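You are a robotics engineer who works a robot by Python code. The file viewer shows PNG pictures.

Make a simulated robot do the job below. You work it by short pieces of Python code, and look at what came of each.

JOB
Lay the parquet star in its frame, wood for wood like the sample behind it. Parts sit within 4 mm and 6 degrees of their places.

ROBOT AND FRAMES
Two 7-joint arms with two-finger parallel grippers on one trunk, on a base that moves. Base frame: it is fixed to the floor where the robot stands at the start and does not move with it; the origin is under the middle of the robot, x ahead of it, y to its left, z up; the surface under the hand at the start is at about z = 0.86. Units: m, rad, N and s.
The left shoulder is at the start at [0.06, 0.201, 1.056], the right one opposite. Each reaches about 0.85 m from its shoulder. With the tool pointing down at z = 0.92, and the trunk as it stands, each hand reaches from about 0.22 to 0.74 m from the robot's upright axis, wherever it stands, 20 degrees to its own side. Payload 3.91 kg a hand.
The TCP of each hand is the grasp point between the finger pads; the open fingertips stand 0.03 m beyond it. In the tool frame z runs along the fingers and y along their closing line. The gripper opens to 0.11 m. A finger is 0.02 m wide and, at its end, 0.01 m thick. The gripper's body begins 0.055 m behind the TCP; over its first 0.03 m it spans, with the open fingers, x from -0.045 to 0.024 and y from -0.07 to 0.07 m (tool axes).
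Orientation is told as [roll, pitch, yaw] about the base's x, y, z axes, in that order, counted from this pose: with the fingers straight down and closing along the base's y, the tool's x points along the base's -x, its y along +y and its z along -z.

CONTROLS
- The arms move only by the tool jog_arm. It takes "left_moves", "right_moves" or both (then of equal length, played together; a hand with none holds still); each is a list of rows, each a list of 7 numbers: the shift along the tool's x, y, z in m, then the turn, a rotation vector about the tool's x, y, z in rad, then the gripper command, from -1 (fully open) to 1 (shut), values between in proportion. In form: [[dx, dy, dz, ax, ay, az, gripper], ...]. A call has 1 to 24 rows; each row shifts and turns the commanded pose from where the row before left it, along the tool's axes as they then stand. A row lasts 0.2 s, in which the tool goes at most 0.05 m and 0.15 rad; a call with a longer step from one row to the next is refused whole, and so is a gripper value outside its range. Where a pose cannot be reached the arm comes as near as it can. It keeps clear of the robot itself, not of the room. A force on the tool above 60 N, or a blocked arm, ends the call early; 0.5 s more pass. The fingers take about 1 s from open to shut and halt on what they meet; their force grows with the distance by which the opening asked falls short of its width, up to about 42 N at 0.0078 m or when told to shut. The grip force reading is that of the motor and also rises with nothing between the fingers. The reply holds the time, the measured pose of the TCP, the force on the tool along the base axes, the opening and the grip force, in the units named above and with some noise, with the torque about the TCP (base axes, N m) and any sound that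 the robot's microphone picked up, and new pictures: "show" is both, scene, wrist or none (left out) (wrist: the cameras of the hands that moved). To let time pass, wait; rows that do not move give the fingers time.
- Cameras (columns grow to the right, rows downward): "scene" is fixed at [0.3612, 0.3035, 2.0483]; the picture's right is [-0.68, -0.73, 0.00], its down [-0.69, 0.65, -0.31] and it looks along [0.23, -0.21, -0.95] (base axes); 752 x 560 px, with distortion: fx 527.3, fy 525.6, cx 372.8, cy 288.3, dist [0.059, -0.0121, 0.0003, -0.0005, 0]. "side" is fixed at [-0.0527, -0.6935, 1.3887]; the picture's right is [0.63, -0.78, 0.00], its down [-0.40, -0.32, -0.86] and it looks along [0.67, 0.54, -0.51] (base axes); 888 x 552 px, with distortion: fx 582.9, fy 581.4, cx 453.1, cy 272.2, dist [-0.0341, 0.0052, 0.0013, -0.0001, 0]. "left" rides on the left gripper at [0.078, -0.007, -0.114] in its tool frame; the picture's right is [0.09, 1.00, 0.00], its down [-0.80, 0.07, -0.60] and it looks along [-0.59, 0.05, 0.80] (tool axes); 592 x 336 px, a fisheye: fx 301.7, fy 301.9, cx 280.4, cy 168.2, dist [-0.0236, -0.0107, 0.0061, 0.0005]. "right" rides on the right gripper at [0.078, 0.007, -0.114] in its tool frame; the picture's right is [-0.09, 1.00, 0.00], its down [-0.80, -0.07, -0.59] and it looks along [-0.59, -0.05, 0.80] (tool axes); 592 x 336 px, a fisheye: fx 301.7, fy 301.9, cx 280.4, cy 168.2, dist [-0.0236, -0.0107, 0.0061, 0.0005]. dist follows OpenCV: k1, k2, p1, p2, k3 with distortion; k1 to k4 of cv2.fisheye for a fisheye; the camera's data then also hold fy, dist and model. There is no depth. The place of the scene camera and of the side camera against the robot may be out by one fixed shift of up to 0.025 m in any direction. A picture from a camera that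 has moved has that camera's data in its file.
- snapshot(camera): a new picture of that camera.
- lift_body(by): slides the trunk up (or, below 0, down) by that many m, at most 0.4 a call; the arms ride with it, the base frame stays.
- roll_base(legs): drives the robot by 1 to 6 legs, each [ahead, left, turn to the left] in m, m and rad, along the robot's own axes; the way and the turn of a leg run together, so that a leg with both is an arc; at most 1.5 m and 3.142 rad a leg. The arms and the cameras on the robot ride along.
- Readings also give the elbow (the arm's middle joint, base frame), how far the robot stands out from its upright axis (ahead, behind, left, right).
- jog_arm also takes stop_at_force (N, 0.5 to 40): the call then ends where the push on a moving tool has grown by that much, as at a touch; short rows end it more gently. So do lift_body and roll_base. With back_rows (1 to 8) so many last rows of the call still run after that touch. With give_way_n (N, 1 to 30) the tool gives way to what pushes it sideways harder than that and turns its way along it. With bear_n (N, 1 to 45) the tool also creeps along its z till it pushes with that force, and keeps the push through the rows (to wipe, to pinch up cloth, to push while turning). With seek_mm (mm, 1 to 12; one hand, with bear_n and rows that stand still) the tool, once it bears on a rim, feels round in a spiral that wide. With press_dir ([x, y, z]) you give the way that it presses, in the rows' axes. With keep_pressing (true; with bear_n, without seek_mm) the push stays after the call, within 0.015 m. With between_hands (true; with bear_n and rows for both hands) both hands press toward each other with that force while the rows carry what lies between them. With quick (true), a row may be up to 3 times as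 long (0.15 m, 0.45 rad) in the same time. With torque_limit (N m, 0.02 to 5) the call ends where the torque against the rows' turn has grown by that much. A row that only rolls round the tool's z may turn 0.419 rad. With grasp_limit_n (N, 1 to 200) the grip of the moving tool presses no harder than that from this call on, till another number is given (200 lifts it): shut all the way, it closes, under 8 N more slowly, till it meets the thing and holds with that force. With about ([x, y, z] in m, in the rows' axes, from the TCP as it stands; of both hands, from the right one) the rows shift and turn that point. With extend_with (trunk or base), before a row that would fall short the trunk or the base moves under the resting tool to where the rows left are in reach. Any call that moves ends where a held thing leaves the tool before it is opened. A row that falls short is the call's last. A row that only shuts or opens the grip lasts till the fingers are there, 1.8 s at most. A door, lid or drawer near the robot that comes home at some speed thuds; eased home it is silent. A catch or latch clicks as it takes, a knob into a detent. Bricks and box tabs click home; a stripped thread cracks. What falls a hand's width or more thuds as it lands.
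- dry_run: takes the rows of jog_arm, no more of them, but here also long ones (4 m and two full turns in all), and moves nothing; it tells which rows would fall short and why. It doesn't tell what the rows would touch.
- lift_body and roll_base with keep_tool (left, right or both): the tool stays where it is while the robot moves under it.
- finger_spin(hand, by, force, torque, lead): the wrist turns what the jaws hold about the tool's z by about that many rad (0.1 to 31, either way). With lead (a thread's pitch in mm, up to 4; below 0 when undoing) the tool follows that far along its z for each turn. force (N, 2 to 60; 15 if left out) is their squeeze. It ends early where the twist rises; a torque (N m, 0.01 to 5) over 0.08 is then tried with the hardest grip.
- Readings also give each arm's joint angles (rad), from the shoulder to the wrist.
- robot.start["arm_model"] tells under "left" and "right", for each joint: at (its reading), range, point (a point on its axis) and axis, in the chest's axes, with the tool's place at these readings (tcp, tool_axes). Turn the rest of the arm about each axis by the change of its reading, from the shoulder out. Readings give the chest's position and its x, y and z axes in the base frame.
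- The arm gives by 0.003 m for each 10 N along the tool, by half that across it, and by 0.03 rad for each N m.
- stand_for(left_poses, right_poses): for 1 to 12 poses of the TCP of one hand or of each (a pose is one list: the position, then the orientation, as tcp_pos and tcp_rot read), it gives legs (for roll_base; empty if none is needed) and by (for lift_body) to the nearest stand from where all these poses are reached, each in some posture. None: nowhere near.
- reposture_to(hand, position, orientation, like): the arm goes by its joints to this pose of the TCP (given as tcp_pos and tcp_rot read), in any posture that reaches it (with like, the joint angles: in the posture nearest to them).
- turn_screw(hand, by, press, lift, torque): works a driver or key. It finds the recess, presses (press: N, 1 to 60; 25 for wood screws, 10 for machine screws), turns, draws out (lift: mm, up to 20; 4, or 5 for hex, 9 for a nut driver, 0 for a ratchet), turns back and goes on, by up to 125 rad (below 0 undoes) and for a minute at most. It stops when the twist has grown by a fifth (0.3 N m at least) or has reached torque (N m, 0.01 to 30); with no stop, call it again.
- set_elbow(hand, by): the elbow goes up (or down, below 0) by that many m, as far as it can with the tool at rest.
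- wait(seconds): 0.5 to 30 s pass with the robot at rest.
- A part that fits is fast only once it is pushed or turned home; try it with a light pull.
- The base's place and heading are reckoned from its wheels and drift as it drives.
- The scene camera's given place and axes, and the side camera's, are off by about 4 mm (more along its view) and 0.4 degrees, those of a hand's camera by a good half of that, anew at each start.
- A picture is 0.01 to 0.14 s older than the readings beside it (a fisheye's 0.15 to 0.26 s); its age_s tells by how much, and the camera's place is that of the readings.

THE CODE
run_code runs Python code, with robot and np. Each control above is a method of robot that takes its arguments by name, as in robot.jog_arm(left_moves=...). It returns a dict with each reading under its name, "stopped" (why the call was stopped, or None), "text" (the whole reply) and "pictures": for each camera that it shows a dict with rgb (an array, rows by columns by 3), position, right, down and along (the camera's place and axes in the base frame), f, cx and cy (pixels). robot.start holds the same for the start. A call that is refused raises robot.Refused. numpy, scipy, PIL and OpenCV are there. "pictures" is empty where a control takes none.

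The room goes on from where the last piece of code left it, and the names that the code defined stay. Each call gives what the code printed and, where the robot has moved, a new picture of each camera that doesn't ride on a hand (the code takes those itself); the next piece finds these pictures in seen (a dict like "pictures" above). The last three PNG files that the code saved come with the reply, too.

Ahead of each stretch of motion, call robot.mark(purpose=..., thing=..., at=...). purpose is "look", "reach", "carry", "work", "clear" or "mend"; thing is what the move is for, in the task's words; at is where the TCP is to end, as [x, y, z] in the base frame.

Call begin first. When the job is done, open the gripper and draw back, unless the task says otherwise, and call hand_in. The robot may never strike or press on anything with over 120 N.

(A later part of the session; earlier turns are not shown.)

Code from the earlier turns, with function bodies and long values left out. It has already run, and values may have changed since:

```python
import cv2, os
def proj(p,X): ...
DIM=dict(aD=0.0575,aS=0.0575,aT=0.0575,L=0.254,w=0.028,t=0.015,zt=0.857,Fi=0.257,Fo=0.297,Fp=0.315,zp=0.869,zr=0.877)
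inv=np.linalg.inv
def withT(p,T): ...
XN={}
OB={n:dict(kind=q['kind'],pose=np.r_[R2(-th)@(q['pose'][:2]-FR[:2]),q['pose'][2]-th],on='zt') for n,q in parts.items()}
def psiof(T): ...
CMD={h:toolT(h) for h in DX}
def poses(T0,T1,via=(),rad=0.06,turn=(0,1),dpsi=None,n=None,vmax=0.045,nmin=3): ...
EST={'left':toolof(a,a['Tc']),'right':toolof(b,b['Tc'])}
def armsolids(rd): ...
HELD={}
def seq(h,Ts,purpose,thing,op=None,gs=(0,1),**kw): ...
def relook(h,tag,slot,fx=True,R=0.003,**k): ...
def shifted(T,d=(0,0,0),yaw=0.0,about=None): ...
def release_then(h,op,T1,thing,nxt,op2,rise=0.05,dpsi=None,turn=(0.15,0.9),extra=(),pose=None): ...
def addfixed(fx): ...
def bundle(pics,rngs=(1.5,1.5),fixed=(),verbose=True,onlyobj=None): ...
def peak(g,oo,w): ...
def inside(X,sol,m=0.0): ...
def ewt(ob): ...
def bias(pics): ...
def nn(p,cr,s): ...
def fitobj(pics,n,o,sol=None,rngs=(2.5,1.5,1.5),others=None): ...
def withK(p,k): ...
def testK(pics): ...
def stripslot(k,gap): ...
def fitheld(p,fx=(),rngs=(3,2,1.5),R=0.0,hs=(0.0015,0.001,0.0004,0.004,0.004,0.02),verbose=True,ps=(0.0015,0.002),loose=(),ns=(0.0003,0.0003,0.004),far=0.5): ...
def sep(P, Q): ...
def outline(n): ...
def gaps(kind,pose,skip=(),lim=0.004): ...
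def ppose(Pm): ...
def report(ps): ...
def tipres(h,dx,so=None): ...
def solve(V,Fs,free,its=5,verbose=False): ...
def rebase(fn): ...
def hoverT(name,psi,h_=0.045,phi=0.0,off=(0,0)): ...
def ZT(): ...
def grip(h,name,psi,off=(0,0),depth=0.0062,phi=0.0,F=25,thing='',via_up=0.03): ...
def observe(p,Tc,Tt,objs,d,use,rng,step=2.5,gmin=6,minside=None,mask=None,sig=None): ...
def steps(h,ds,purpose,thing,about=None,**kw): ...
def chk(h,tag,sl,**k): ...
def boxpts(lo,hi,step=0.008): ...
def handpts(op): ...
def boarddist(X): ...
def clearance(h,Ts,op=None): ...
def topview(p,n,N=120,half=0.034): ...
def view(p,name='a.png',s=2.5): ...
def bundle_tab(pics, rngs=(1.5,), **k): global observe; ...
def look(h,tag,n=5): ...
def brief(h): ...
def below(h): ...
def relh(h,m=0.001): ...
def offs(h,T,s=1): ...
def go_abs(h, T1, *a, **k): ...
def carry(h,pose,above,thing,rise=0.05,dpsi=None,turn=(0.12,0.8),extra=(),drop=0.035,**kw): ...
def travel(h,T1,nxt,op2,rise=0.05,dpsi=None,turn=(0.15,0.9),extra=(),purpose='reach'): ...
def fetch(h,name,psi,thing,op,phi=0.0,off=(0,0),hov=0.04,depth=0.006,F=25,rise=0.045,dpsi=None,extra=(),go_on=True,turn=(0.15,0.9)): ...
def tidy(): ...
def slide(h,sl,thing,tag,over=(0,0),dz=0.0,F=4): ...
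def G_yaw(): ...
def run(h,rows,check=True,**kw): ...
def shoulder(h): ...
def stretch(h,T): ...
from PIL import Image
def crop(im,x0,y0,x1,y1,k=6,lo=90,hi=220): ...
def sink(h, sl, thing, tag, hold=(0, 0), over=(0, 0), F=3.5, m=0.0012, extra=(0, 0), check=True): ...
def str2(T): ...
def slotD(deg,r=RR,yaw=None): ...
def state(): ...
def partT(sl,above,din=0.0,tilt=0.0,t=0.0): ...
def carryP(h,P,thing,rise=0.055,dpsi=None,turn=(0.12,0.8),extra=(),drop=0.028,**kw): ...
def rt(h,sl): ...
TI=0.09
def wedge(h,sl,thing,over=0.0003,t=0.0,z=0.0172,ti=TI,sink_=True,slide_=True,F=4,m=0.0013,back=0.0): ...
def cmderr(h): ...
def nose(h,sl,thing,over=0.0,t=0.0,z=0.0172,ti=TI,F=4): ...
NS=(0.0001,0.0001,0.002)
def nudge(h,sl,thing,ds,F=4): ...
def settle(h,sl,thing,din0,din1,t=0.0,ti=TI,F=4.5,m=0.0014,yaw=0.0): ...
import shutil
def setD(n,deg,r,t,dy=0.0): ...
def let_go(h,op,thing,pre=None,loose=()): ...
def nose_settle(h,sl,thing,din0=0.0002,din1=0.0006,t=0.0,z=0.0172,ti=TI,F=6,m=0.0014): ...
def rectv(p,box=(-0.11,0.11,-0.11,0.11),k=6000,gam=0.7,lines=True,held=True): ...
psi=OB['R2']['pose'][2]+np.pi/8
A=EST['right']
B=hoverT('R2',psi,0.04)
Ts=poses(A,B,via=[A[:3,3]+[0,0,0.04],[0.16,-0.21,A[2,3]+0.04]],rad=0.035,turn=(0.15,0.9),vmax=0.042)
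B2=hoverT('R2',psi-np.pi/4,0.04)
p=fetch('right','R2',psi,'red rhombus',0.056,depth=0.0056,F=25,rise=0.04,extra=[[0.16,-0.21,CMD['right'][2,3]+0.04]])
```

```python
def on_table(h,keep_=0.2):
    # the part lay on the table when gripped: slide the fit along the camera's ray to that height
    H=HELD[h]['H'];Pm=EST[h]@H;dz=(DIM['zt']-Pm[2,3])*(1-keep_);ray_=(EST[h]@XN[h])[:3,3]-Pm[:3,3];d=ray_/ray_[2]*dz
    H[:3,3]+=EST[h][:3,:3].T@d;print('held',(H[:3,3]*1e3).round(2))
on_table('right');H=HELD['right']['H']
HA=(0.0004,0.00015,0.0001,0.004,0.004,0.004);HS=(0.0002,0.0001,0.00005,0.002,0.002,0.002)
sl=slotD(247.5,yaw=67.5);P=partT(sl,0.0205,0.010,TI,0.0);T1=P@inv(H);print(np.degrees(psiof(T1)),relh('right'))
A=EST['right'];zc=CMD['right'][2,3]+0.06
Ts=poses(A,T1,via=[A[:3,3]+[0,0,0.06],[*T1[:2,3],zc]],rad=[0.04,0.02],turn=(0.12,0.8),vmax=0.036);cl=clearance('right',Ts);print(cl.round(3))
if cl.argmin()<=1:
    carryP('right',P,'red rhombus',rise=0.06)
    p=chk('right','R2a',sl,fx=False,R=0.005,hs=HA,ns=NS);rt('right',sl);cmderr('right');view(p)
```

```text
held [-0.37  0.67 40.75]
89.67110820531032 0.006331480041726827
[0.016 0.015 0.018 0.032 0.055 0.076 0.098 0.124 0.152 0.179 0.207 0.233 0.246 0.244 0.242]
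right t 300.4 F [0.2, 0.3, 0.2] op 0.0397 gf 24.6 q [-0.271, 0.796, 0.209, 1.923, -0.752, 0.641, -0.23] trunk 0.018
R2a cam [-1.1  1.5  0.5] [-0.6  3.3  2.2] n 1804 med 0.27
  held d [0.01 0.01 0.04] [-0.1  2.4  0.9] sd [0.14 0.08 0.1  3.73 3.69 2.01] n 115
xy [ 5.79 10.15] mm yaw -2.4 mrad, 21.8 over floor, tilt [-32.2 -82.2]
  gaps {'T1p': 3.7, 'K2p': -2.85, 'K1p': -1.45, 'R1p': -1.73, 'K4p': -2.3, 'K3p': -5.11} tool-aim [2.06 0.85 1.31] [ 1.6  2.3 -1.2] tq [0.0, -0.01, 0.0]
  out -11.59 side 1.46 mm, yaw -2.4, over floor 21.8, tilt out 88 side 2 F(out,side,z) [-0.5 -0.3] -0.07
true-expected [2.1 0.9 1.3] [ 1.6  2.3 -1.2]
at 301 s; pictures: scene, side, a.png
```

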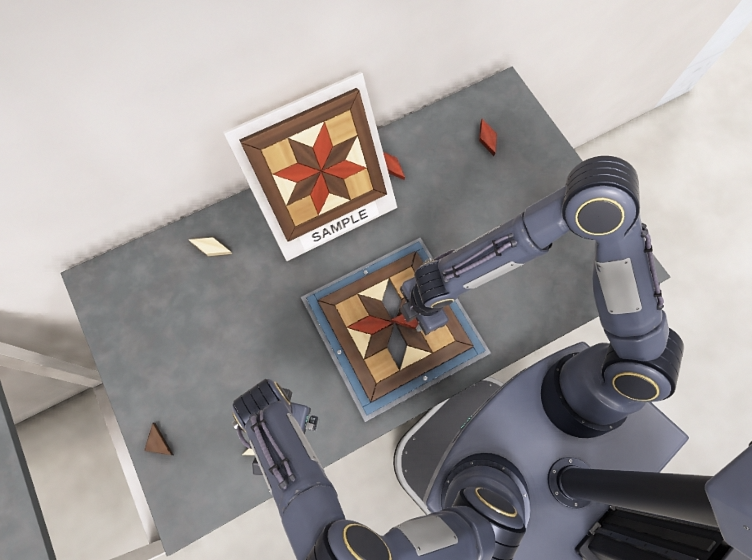

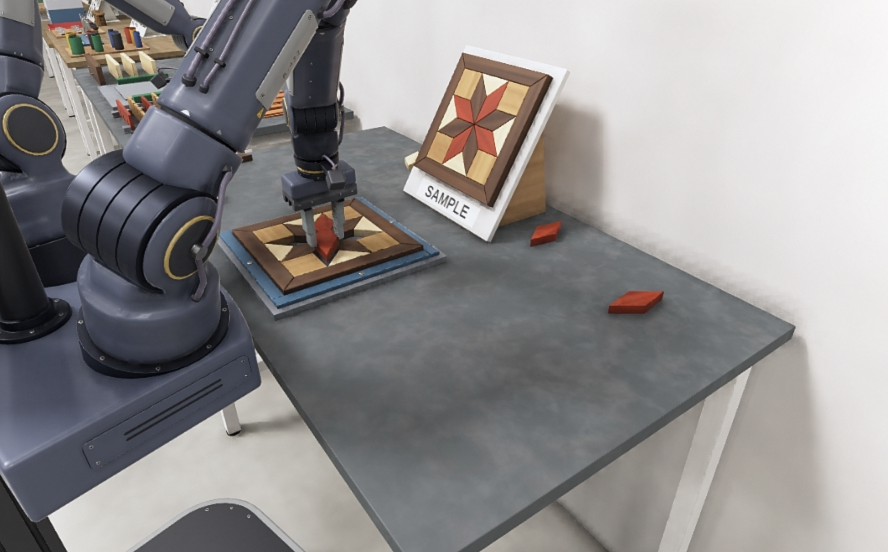

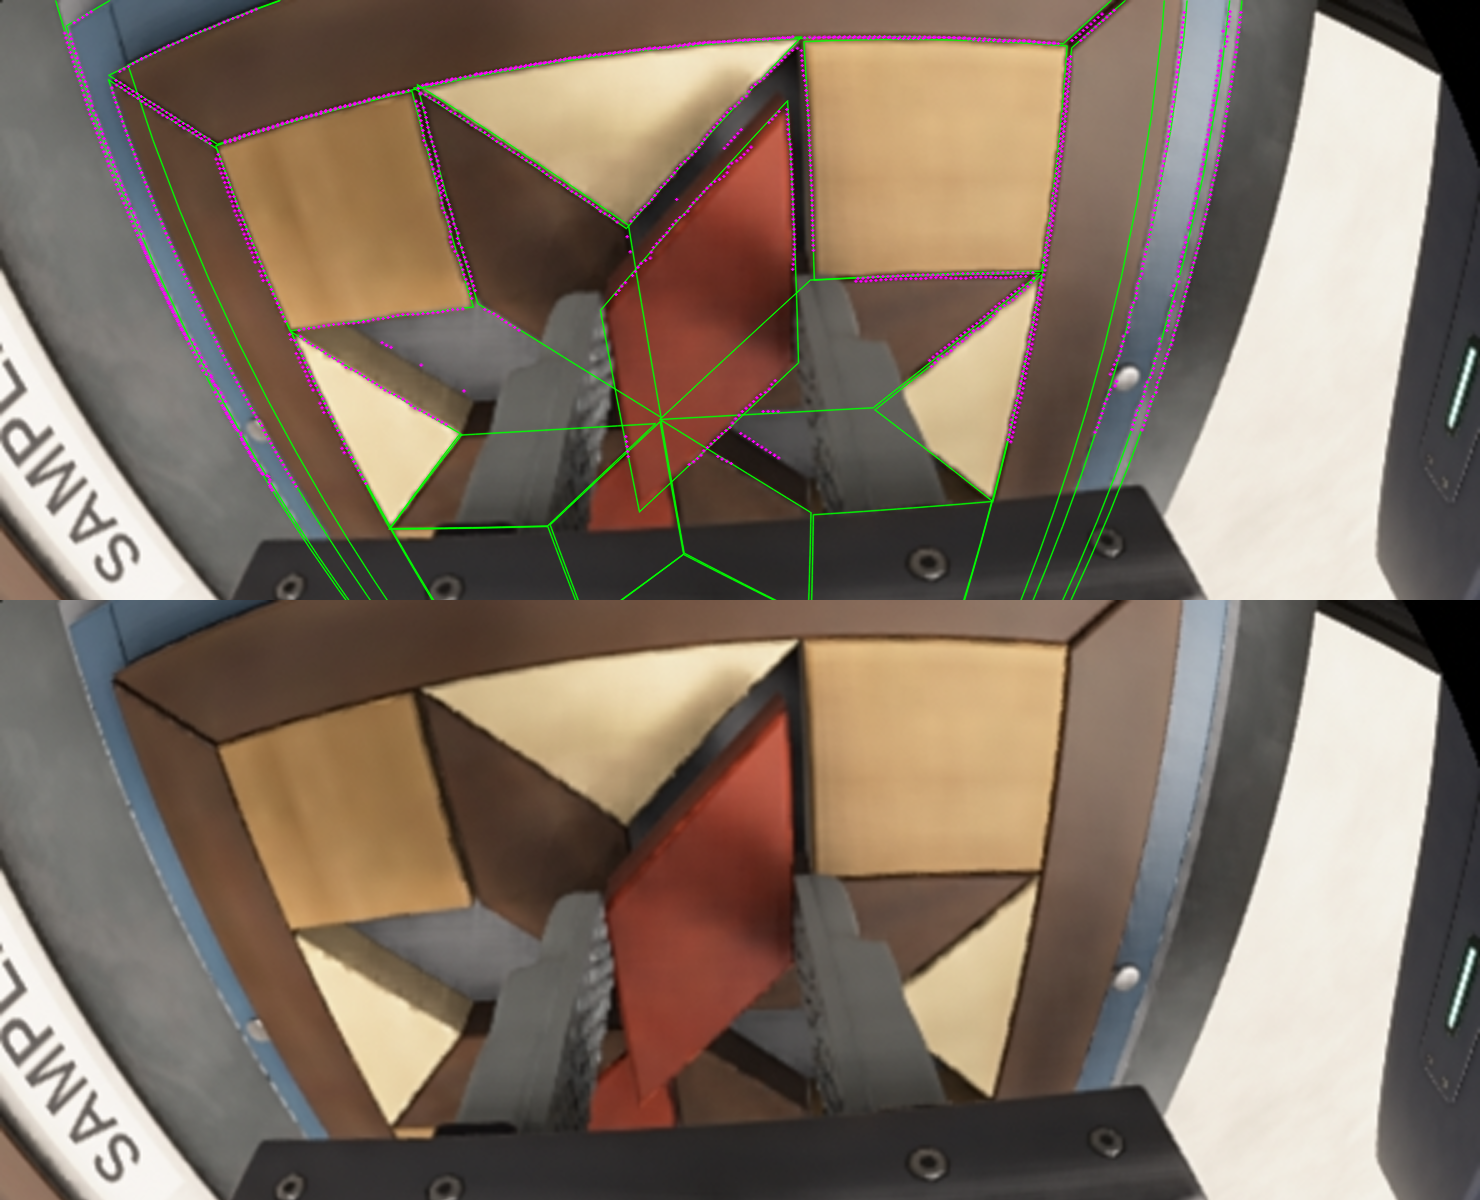

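```python
nose('right',sl,'red rhombus',over=-0.0001,t=-0.0001,z=0.0178)
p=chk('right','R2b',sl,fx=False,hs=HS,ns=NS);rt('right',sl);view(p)
```

```text
right t 302.1 F [0.5, -0.4, -1.1] op 0.0397 gf 23.9 q [-0.269, 0.785, 0.192, 1.965, -0.771, 0.606, -0.216] trunk 0.018
R2b cam [-0.3  0.7 -0.7] [0.  3.3 3. ] n 1654 med 0.28
  moved {'B4p': [-0.0, -0.1, -3.1]}
  held d [-0.02 -0.06  0.01] [-0.3  0.7 -0.8] sd [0.11 0.06 0.05 1.94 1.94 1.42] n 113
xy [ 0.12 -0.  ] mm yaw -1.7 mrad, 17.5 over floor, tilt [-30.6 -82.7]
  gaps {'B4p': 0.3, 'S3p': 0.5, 'T1p': 0.5, 'K2p': 3.26, 'K1p': 1.84, 'R1p': 1.43, 'K4p': 0.75, 'K3p': 0.56} tool-aim [ 0.26 -0.17 -0.26] [ 0.5  3.7 -2.2] tq [0.0, -0.03, 0.04]
  out -0.04 side 0.11 mm, yaw -1.7, over floor 17.5, tilt out 88 side 3 F(out,side,z) [-0.   0.2] -0.35
at 303 s; pictures: scene, side, a.png
```

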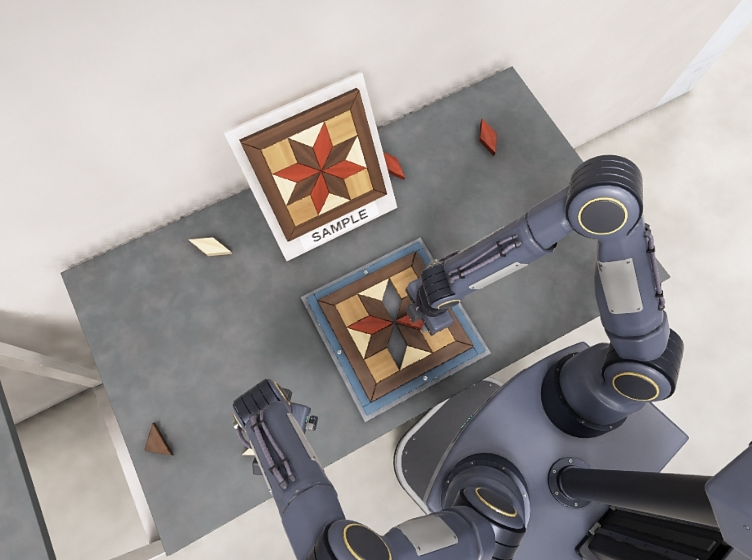

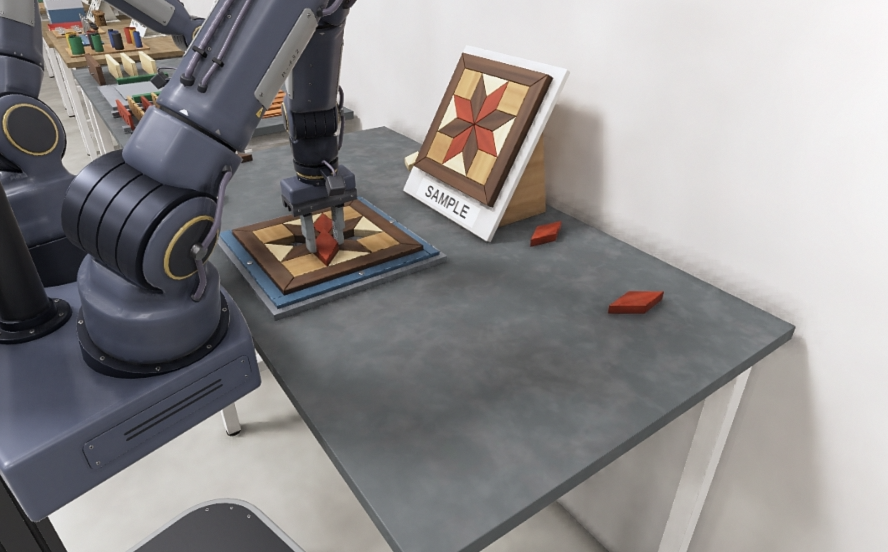

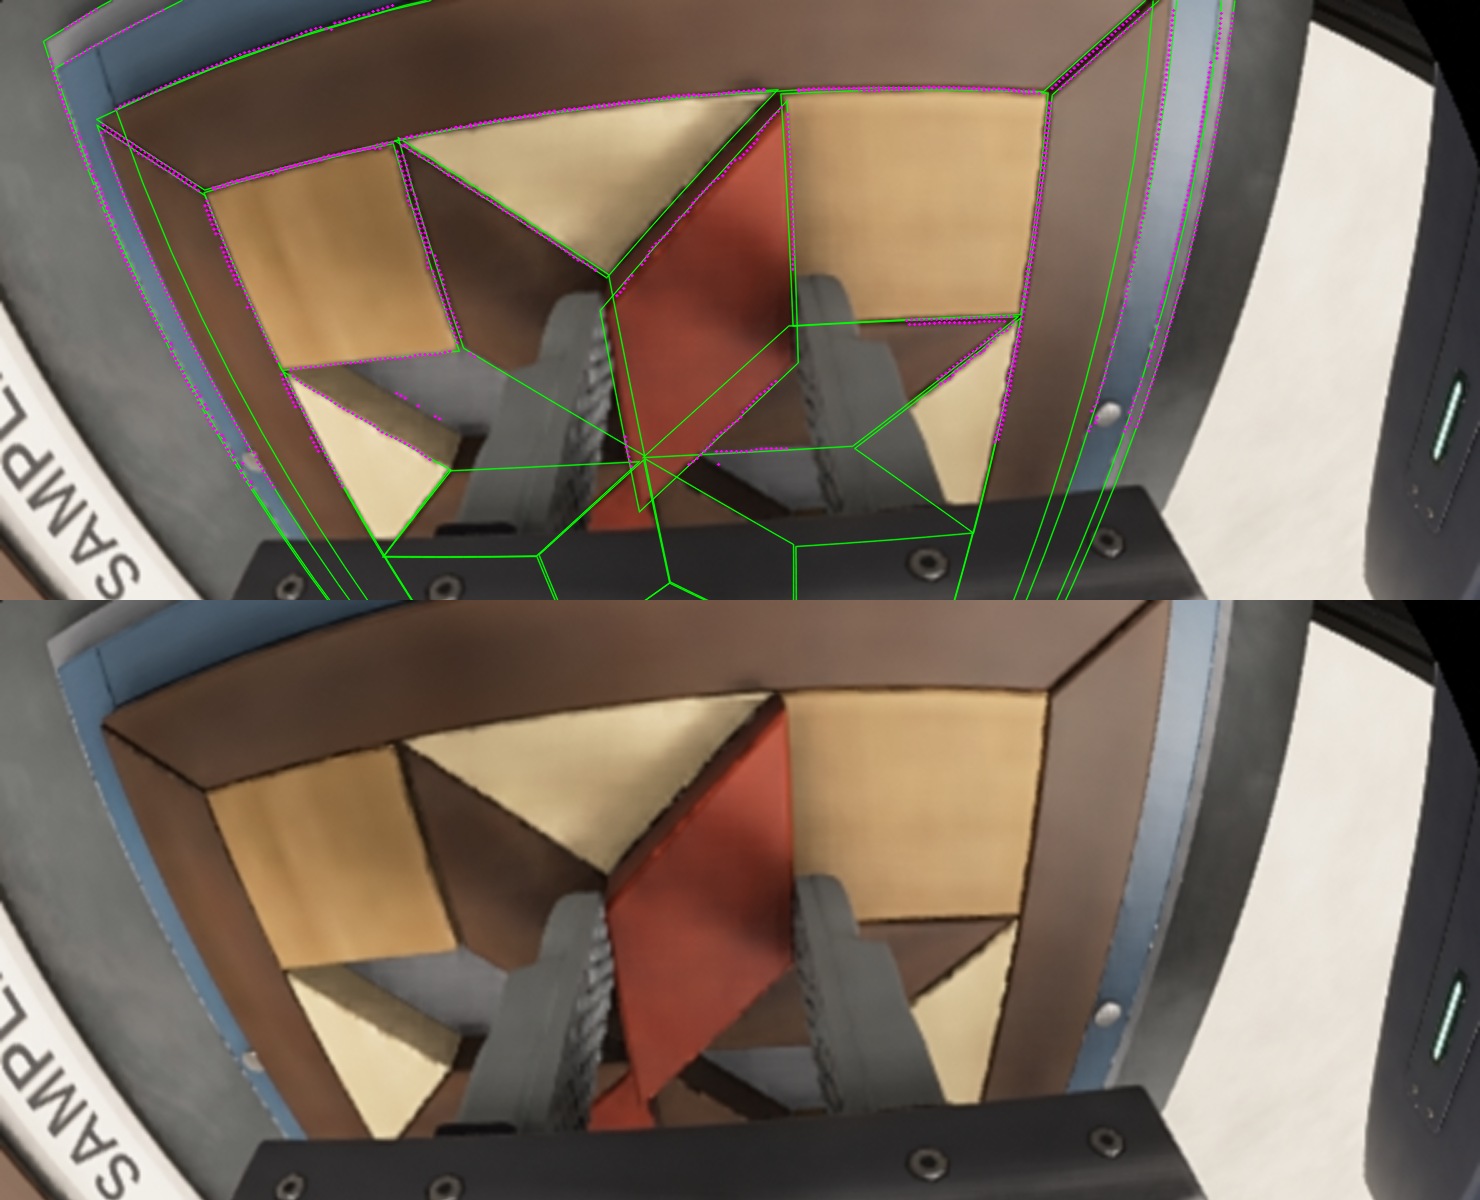

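```python
settle('right',sl,'red rhombus',0.0,0.0007,t=0.0,F=5)
p=chk('right','R2c',sl,fx=False,hs=HS,ns=NS);rt('right',sl);print(relh('right'));view(p)
```

```text
right t 304.3 F [0.0, -0.5, -1.0] op 0.0397 gf 24.5 q [-0.29, 0.848, 0.19, 1.897, -0.75, 0.698, -0.232] trunk 0.018
R2c cam [-0.5  0.5 -0.8] [-1.   2.9  2.8] n 1663 med 0.24
  held d [ 0.07 -0.02  0.02] [-0.1  0.8 -0.6] sd [0.11 0.06 0.05 1.94 1.94 1.47] n 115
xy [-0.29  0.59] mm yaw 9.5 mrad, 6.9 over floor, tilt [-1.  -3.9]
  gaps {'B4p': 0.66, 'S3p': 0.57, 'T1p': 0.93, 'K2p': 3.82, 'K1p': 1.94, 'R1p': 2.03, 'K4p': -0.54, 'K3p': 1.0} tool-aim [-0.62 -0.17  0.23] [ 4.7 -1.2  8.9] tq [0.02, -0.01, 0.01]
  out -0.44 side -0.50 mm, yaw 9.5, over floor 6.9, tilt out 4 side 1 F(out,side,z) [0.  0.4] -0.44
0.006294163343205077
at 305 s; pictures: scene, side, a.png
```

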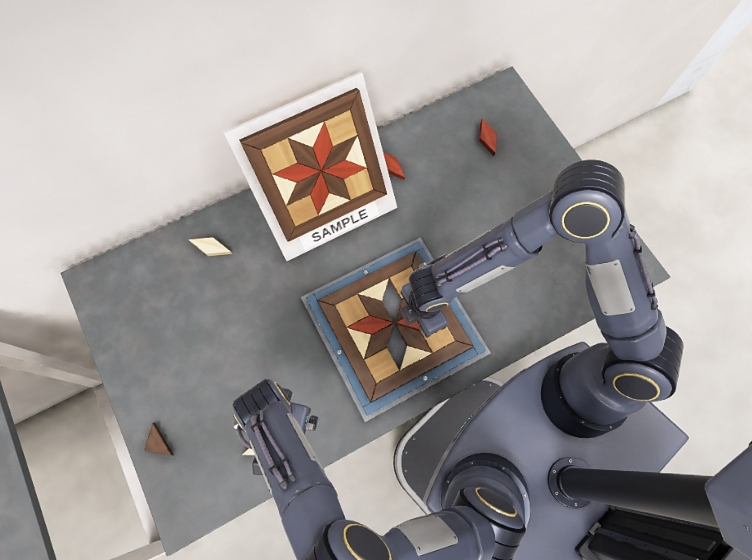

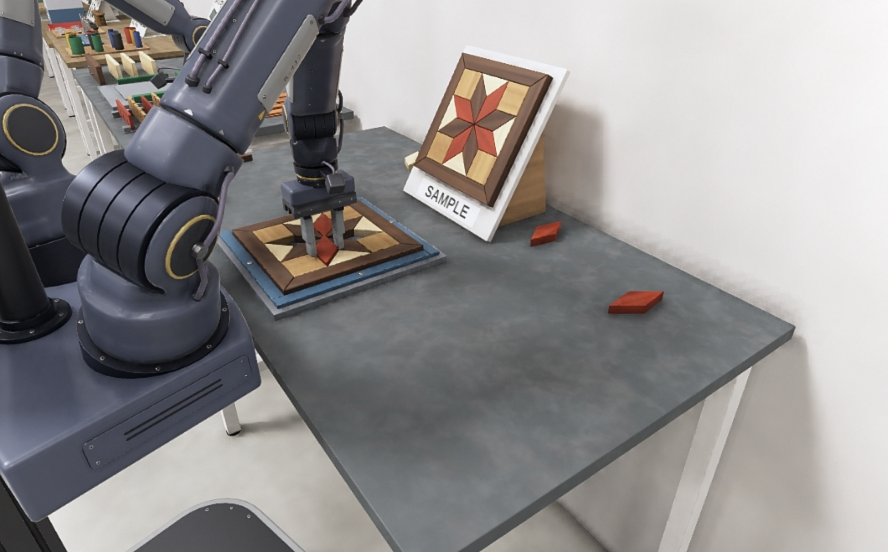

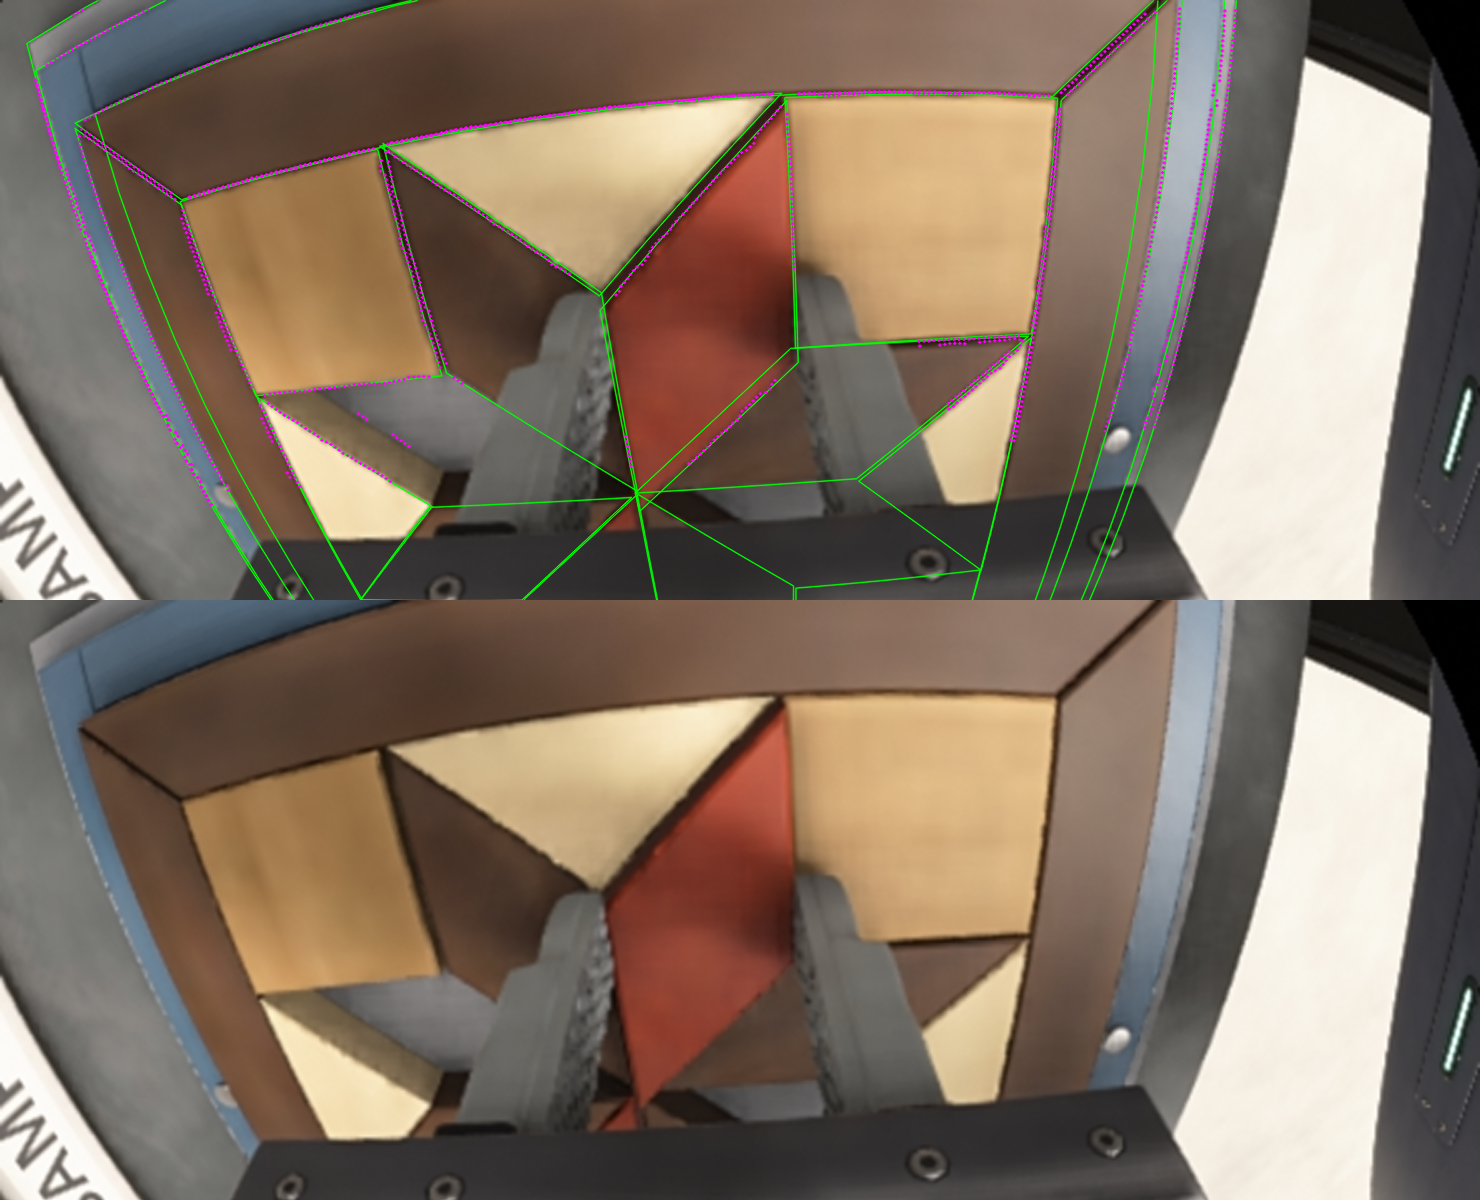

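```python
p=let_go('right',0.049,'red rhombus',pre=(0,0,-0.5),loose=['T1p','S3p']);state();view(p);shutil.copy('a.png','b.png')
Image.fromarray(rectv(p,(-0.11,0.11,-0.11,0.04),6000)).save('a.png')
psi=OB['R4']['pose'][2]+np.pi/8;print(np.degrees(psi),[(ph,round(stretch('right',hoverT('R4',psi,0.04,np.radians(ph))),3)) for ph in (0,3,5)])
```

```text
right t 305.9 F [0.4, 0.4, 0.1] op 0.0485 gf 0.1 q [-0.295, 0.852, 0.187, 1.894, -0.752, 0.703, -0.229] trunk 0.018
relR2p cam [0.1 0.3 0.2] [-6.5 -0.4  0.2] n 1817 med 0.31
  moved {'S3p': [0.4, -0.1, -14.9], 'T1p': [-0.4, -0.0, -1.2], 'R2p': [0.1, 0.7, 0.5]}
S2p 71.55 -70.84 yaw 2.8 {'B4p': 0.59, 'B1p': 0.13, 'T2p': 1.67, 'T1p': 2.22, 'K3p': 1.9}
S4p -71.23 71.33 yaw 3.0 {'B3p': 0.26, 'B2p': 0.43, 'T3p': 1.95, 'K1p': 1.18, 'T4p': 0.96}
S3p -70.81 -70.97 yaw -8.2 {'B4p': 0.39, 'B3p': 1.05, 'T1p': 1.35, 'T4p': 1.89, 'K4p': 0.73, 'R2p': -0.09}
S1p 71.64 71.15 yaw -1.7 {'B2p': 0.82, 'B1p': -0.1, 'T2p': 1.07, 'T3p': 1.93, 'K2p': 0.1, 'R1p': 1.4}
T2p 79.74 0.63 yaw -7.7 {'B1p': 0.15, 'S2p': 1.67, 'S1p': 1.07, 'K2p': 0.1}
T1p -0.16 -79.74 yaw 1.1 {'B4p': 0.39, 'S2p': 2.22, 'S3p': 1.35, 'K3p': 0.05, 'R2p': 0.97}
T3p 0.27 79.74 yaw 3.7 {'B2p': 0.69, 'S4p': 1.95, 'S1p': 1.93, 'K1p': 0.9, 'R1p': 0.67}
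K2p slot 22.5 r 55.78 t 0.38 yaw 0.6 {'B1p': -0.01, 'S1p': 0.1, 'T2p': 0.1, 'K1p': 2.74, 'R1p': 0.96, 'K4p': 2.11, 'K3p': 3.93, 'R2p': 3.71}
K1p slot 112.5 r 53.91 t 0.04 yaw -3.9 {'B2p': 1.71, 'S4p': 1.18, 'T3p': 0.9, 'K2p': 2.74, 'R1p': 0.84, 'K4p': 1.34, 'K3p': 1.46, 'R2p': 1.35}
R1p slot 67.5 r 54.39 t -0.11 yaw -2.1 {'B2p': 1.58, 'S1p': 1.4, 'T3p': 0.67, 'K2p': 0.96, 'K1p': 0.84, 'K4p': 1.89, 'K3p': 2.51, 'R2p': 1.92}
T4p -79.68 0.70 yaw -0.8 {'B3p': 0.66, 'S4p': 0.96, 'S3p': 1.89, 'K4p': 1.62}
K4p slot -157.5 r 53.90 t 0.35 yaw -4.2 {'B3p': 1.94, 'S3p': 0.73, 'K2p': 2.11, 'K1p': 1.34, 'R1p': 1.89, 'T4p': 1.62, 'K3p': 0.99, 'R2p': -1.02}
K3p slot -67.5 r 54.92 t -0.75 yaw 1.6 {'B4p': 0.25, 'S2p': 1.9, 'T1p': 0.05, 'K2p': 3.93, 'K1p': 1.46, 'R1p': 2.51, 'K4p': 0.99, 'R2p': 0.85}
R2p slot -112.5 r 54.14 t -0.66 yaw 10.0 {'B4p': 1.37, 'S3p': -0.09, 'T1p': 0.97, 'K2p': 3.71, 'K1p': 1.35, 'R1p': 1.92, 'K4p': -1.02, 'K3p': 0.85}
9.413405573697029 [(0, 0.643), (3, 0.632), (5, 0.624)]
at 306 s; pictures: scene, side, b.png, a.png
```

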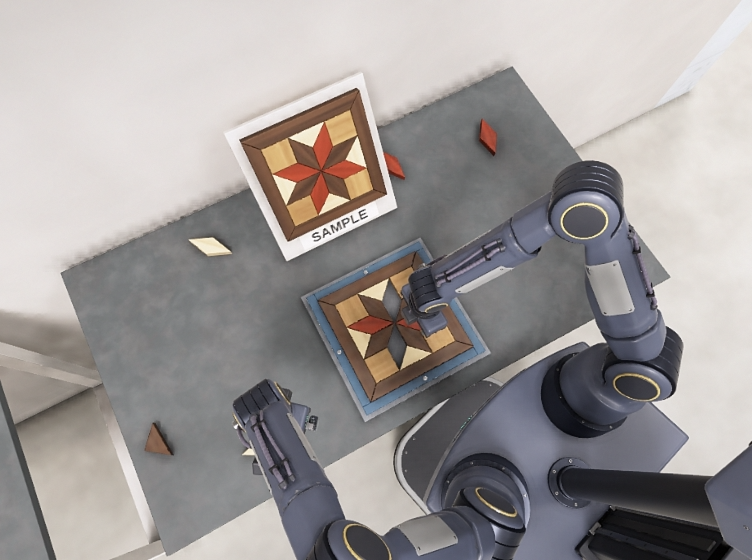

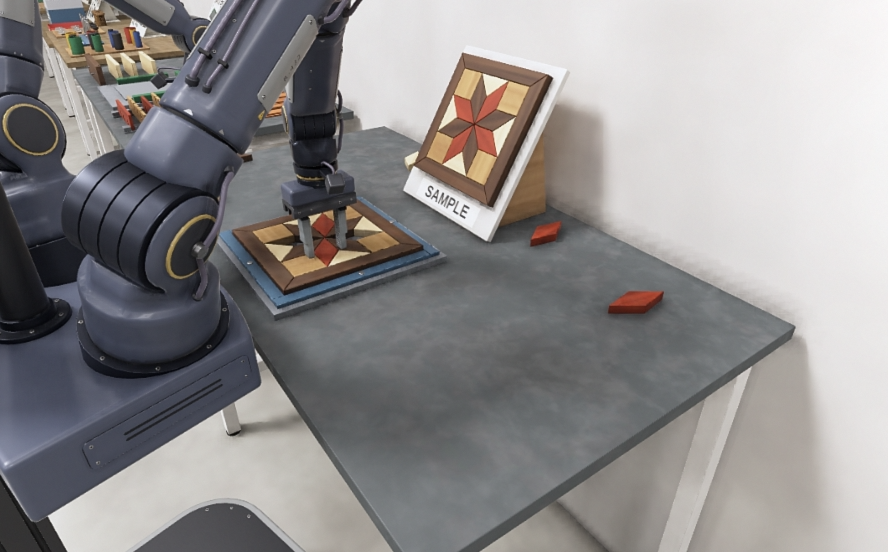

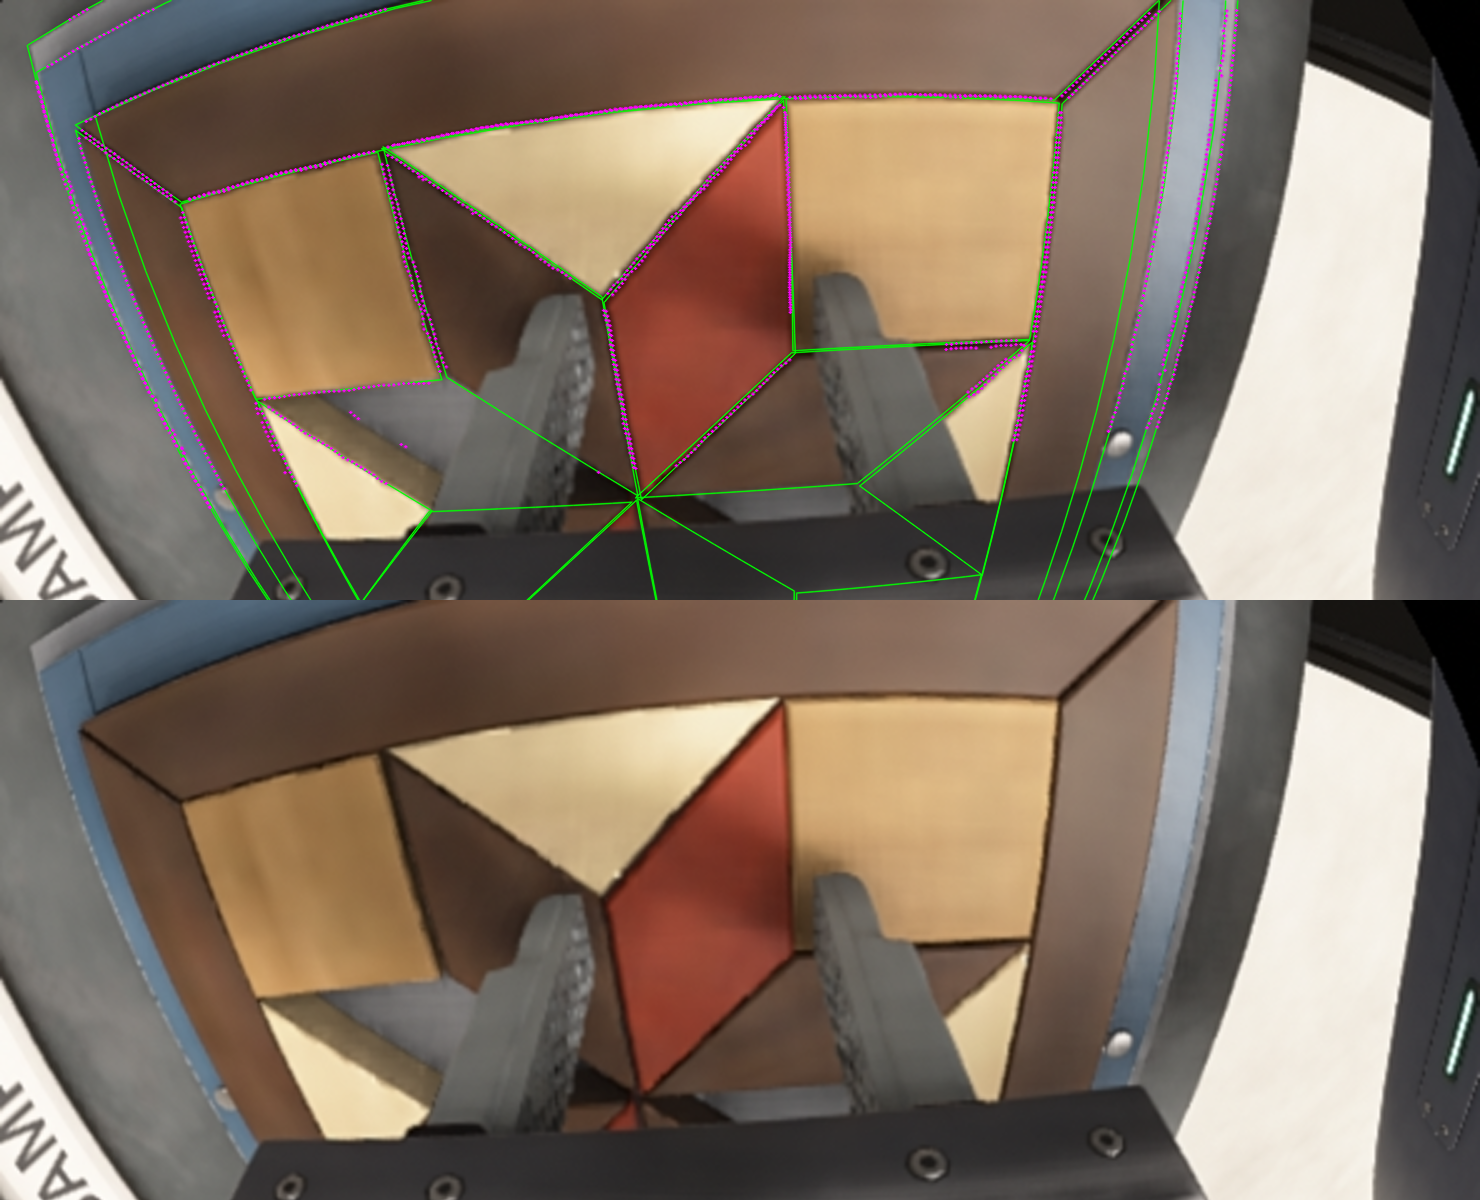

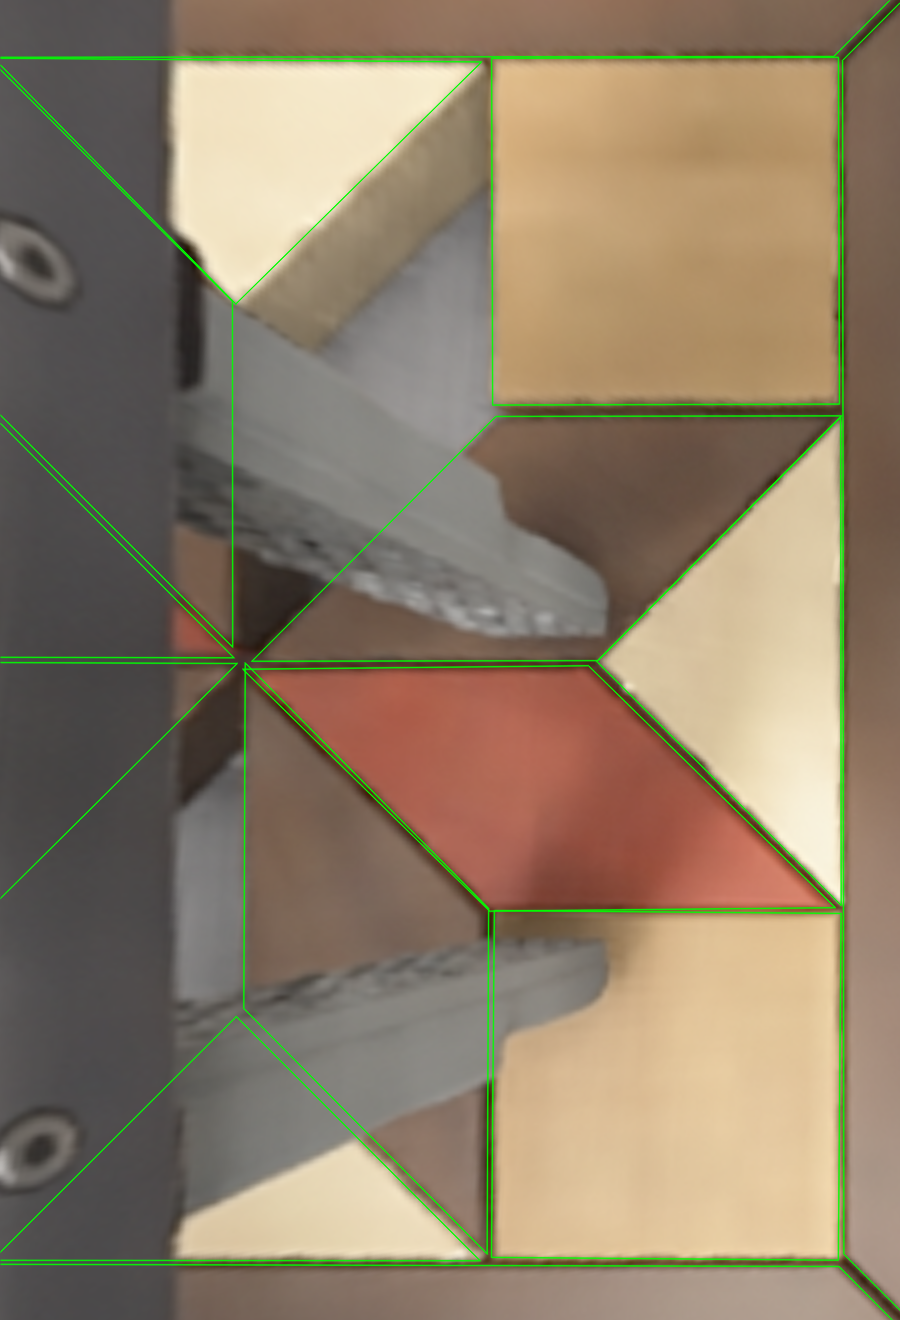

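```python
tidy();setD('K4p',202.5,54.4,-0.1,0);setD('R2p',247.5,54.6,-0.2,4)
ph=np.radians(4);A=EST['right'];B=hoverT('R4',psi,0.04,ph);Ts=poses(A,B,via=[A[:3,3]+[0,0,0.04]],rad=0.035,turn=(0.15,0.9),vmax=0.042)
cl=clearance('right',Ts,0.056).min();print(cl)
if cl>0.06:
    p=fetch('right','R4',psi,'red rhombus',0.056,phi=ph,depth=0.0052,F=25,rise=0.04);cmderr('right');on_table('right');view(p)
```

```text
0.1389162136465616
right t 311.5 F [-1.6, -0.1, 1.2] op 0.0554 gf 0.1 q [0.457, 1.105, 0.0, 0.55, -0.3, 1.269, -0.309] trunk 0.018
hovR4 cam [-0.6 -0.7  2.4] [-1.4  0.3 -0.3] n 285 med 0.19
  moved {'R4': [-0.0, -0.6, 6.4]}
right t 314.0 F [-0.3, 0.2, 0.5] op 0.0395 gf 23.6 q [0.482, 1.173, 0.003, 0.555, -0.297, 1.196, -0.328] trunk 0.018
gripR4 cam [-0.1  0.   0. ] [ 0.1  0.6 -0.2] n 270 med 0.14
  held d [-0.08 -0.02 -0.14] [-0.3 -0.9  0.2] sd [0.19 0.09 0.29 2.95 2.87 1.87] n 166
tool-aim [-0.8  1.   0.5] moved by the grip: xy [-1.04  1.57] mm yaw 6.2 mrad, -11.1 over floor, tilt [-0.3 -0.5] tip in part [ 0.31 -0.45 11.2 ] op 0.0395
true-expected [-0.3 -0.7  1.8] [-0.   1.9 -2.4]
held [ 0.84  0.51 41.26]
at 315 s; pictures: scene, side, a.png
```

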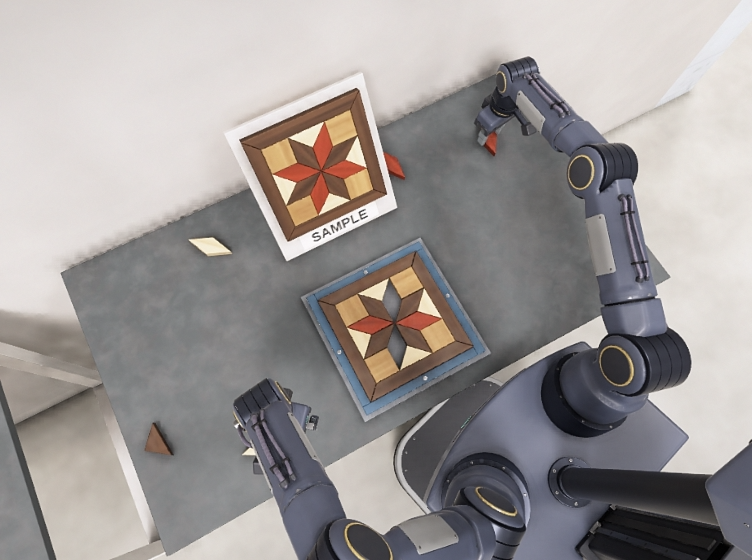

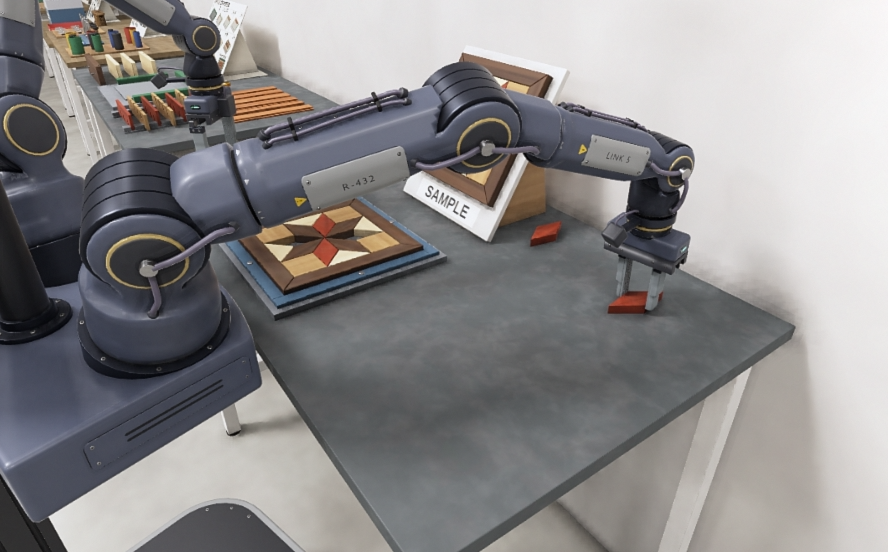

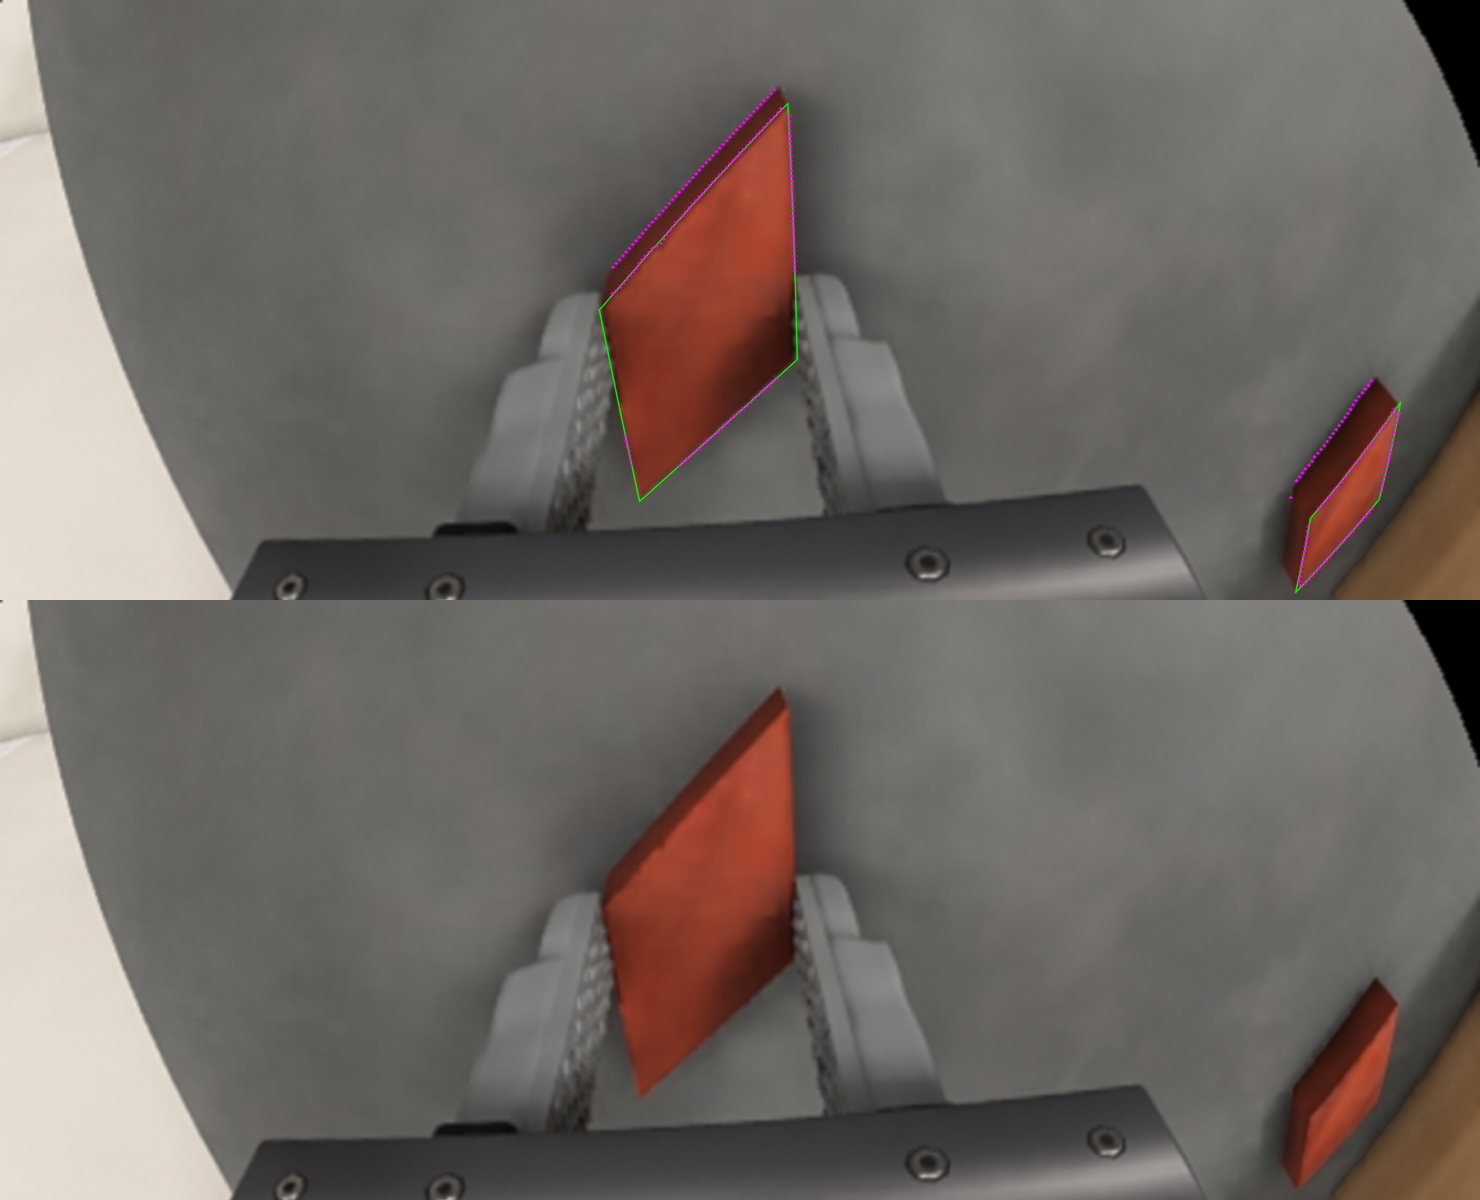

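```python
H=HELD['right']['H'];sl=slotD(157.5,yaw=-22.5);P=partT(sl,0.0208,0.010,TI,0.0);print(np.degrees(psiof(P@inv(H))),relh('right'))
carryP('right',P,'red rhombus',rise=0.06)
p=chk('right','R4a',sl,fx=False,R=0.005,hs=HA,ns=NS);rt('right',sl);cmderr('right');view(p)
```

```text
-0.3466268864194169 0.006435038483098714
right t 320.4 F [-0.5, -0.1, 0.4] op 0.0395 gf 23.1 q [-0.819, 0.927, -0.182, 1.806, -0.449, 0.63, 1.33] trunk 0.018
R4a cam [-2.7  1.  -0.2] [-1.3 -0.1 -1.6] n 1903 med 0.28
  moved {'B3p': [0.1, -0.0, 2.6], 'S3p': [-0.1, 0.0, 0.8], 'T4p': [0.0, -0.2, 1.2]}
  held d [-0.11 -0.03  0.01] [-0.3  1.1  0.9] sd [0.13 0.08 0.09 3.66 3.57 1.78] n 127
xy [10.53 -2.71] mm yaw 0.5 mrad, 20.3 over floor, tilt [-76.5  33.5]
  gaps {'S4p': 3.68, 'K2p': -2.25, 'K1p': -4.74, 'R1p': -3.63, 'K4p': -1.56, 'K3p': -0.03, 'R2p': -0.78} tool-aim [ 1.41  1.12 -0.47] [0.4 5.5 1.3] tq [0.04, 0.02, -0.01]
  out -10.77 side -1.53 mm, yaw 0.5, over floor 20.3, tilt out 84 side -2 F(out,side,z) [-0.1 -0.3] -0.86
true-expected [ 1.4  1.1 -0.5] [0.4 5.5 1.3]
at 321 s; pictures: scene, side, a.png
```

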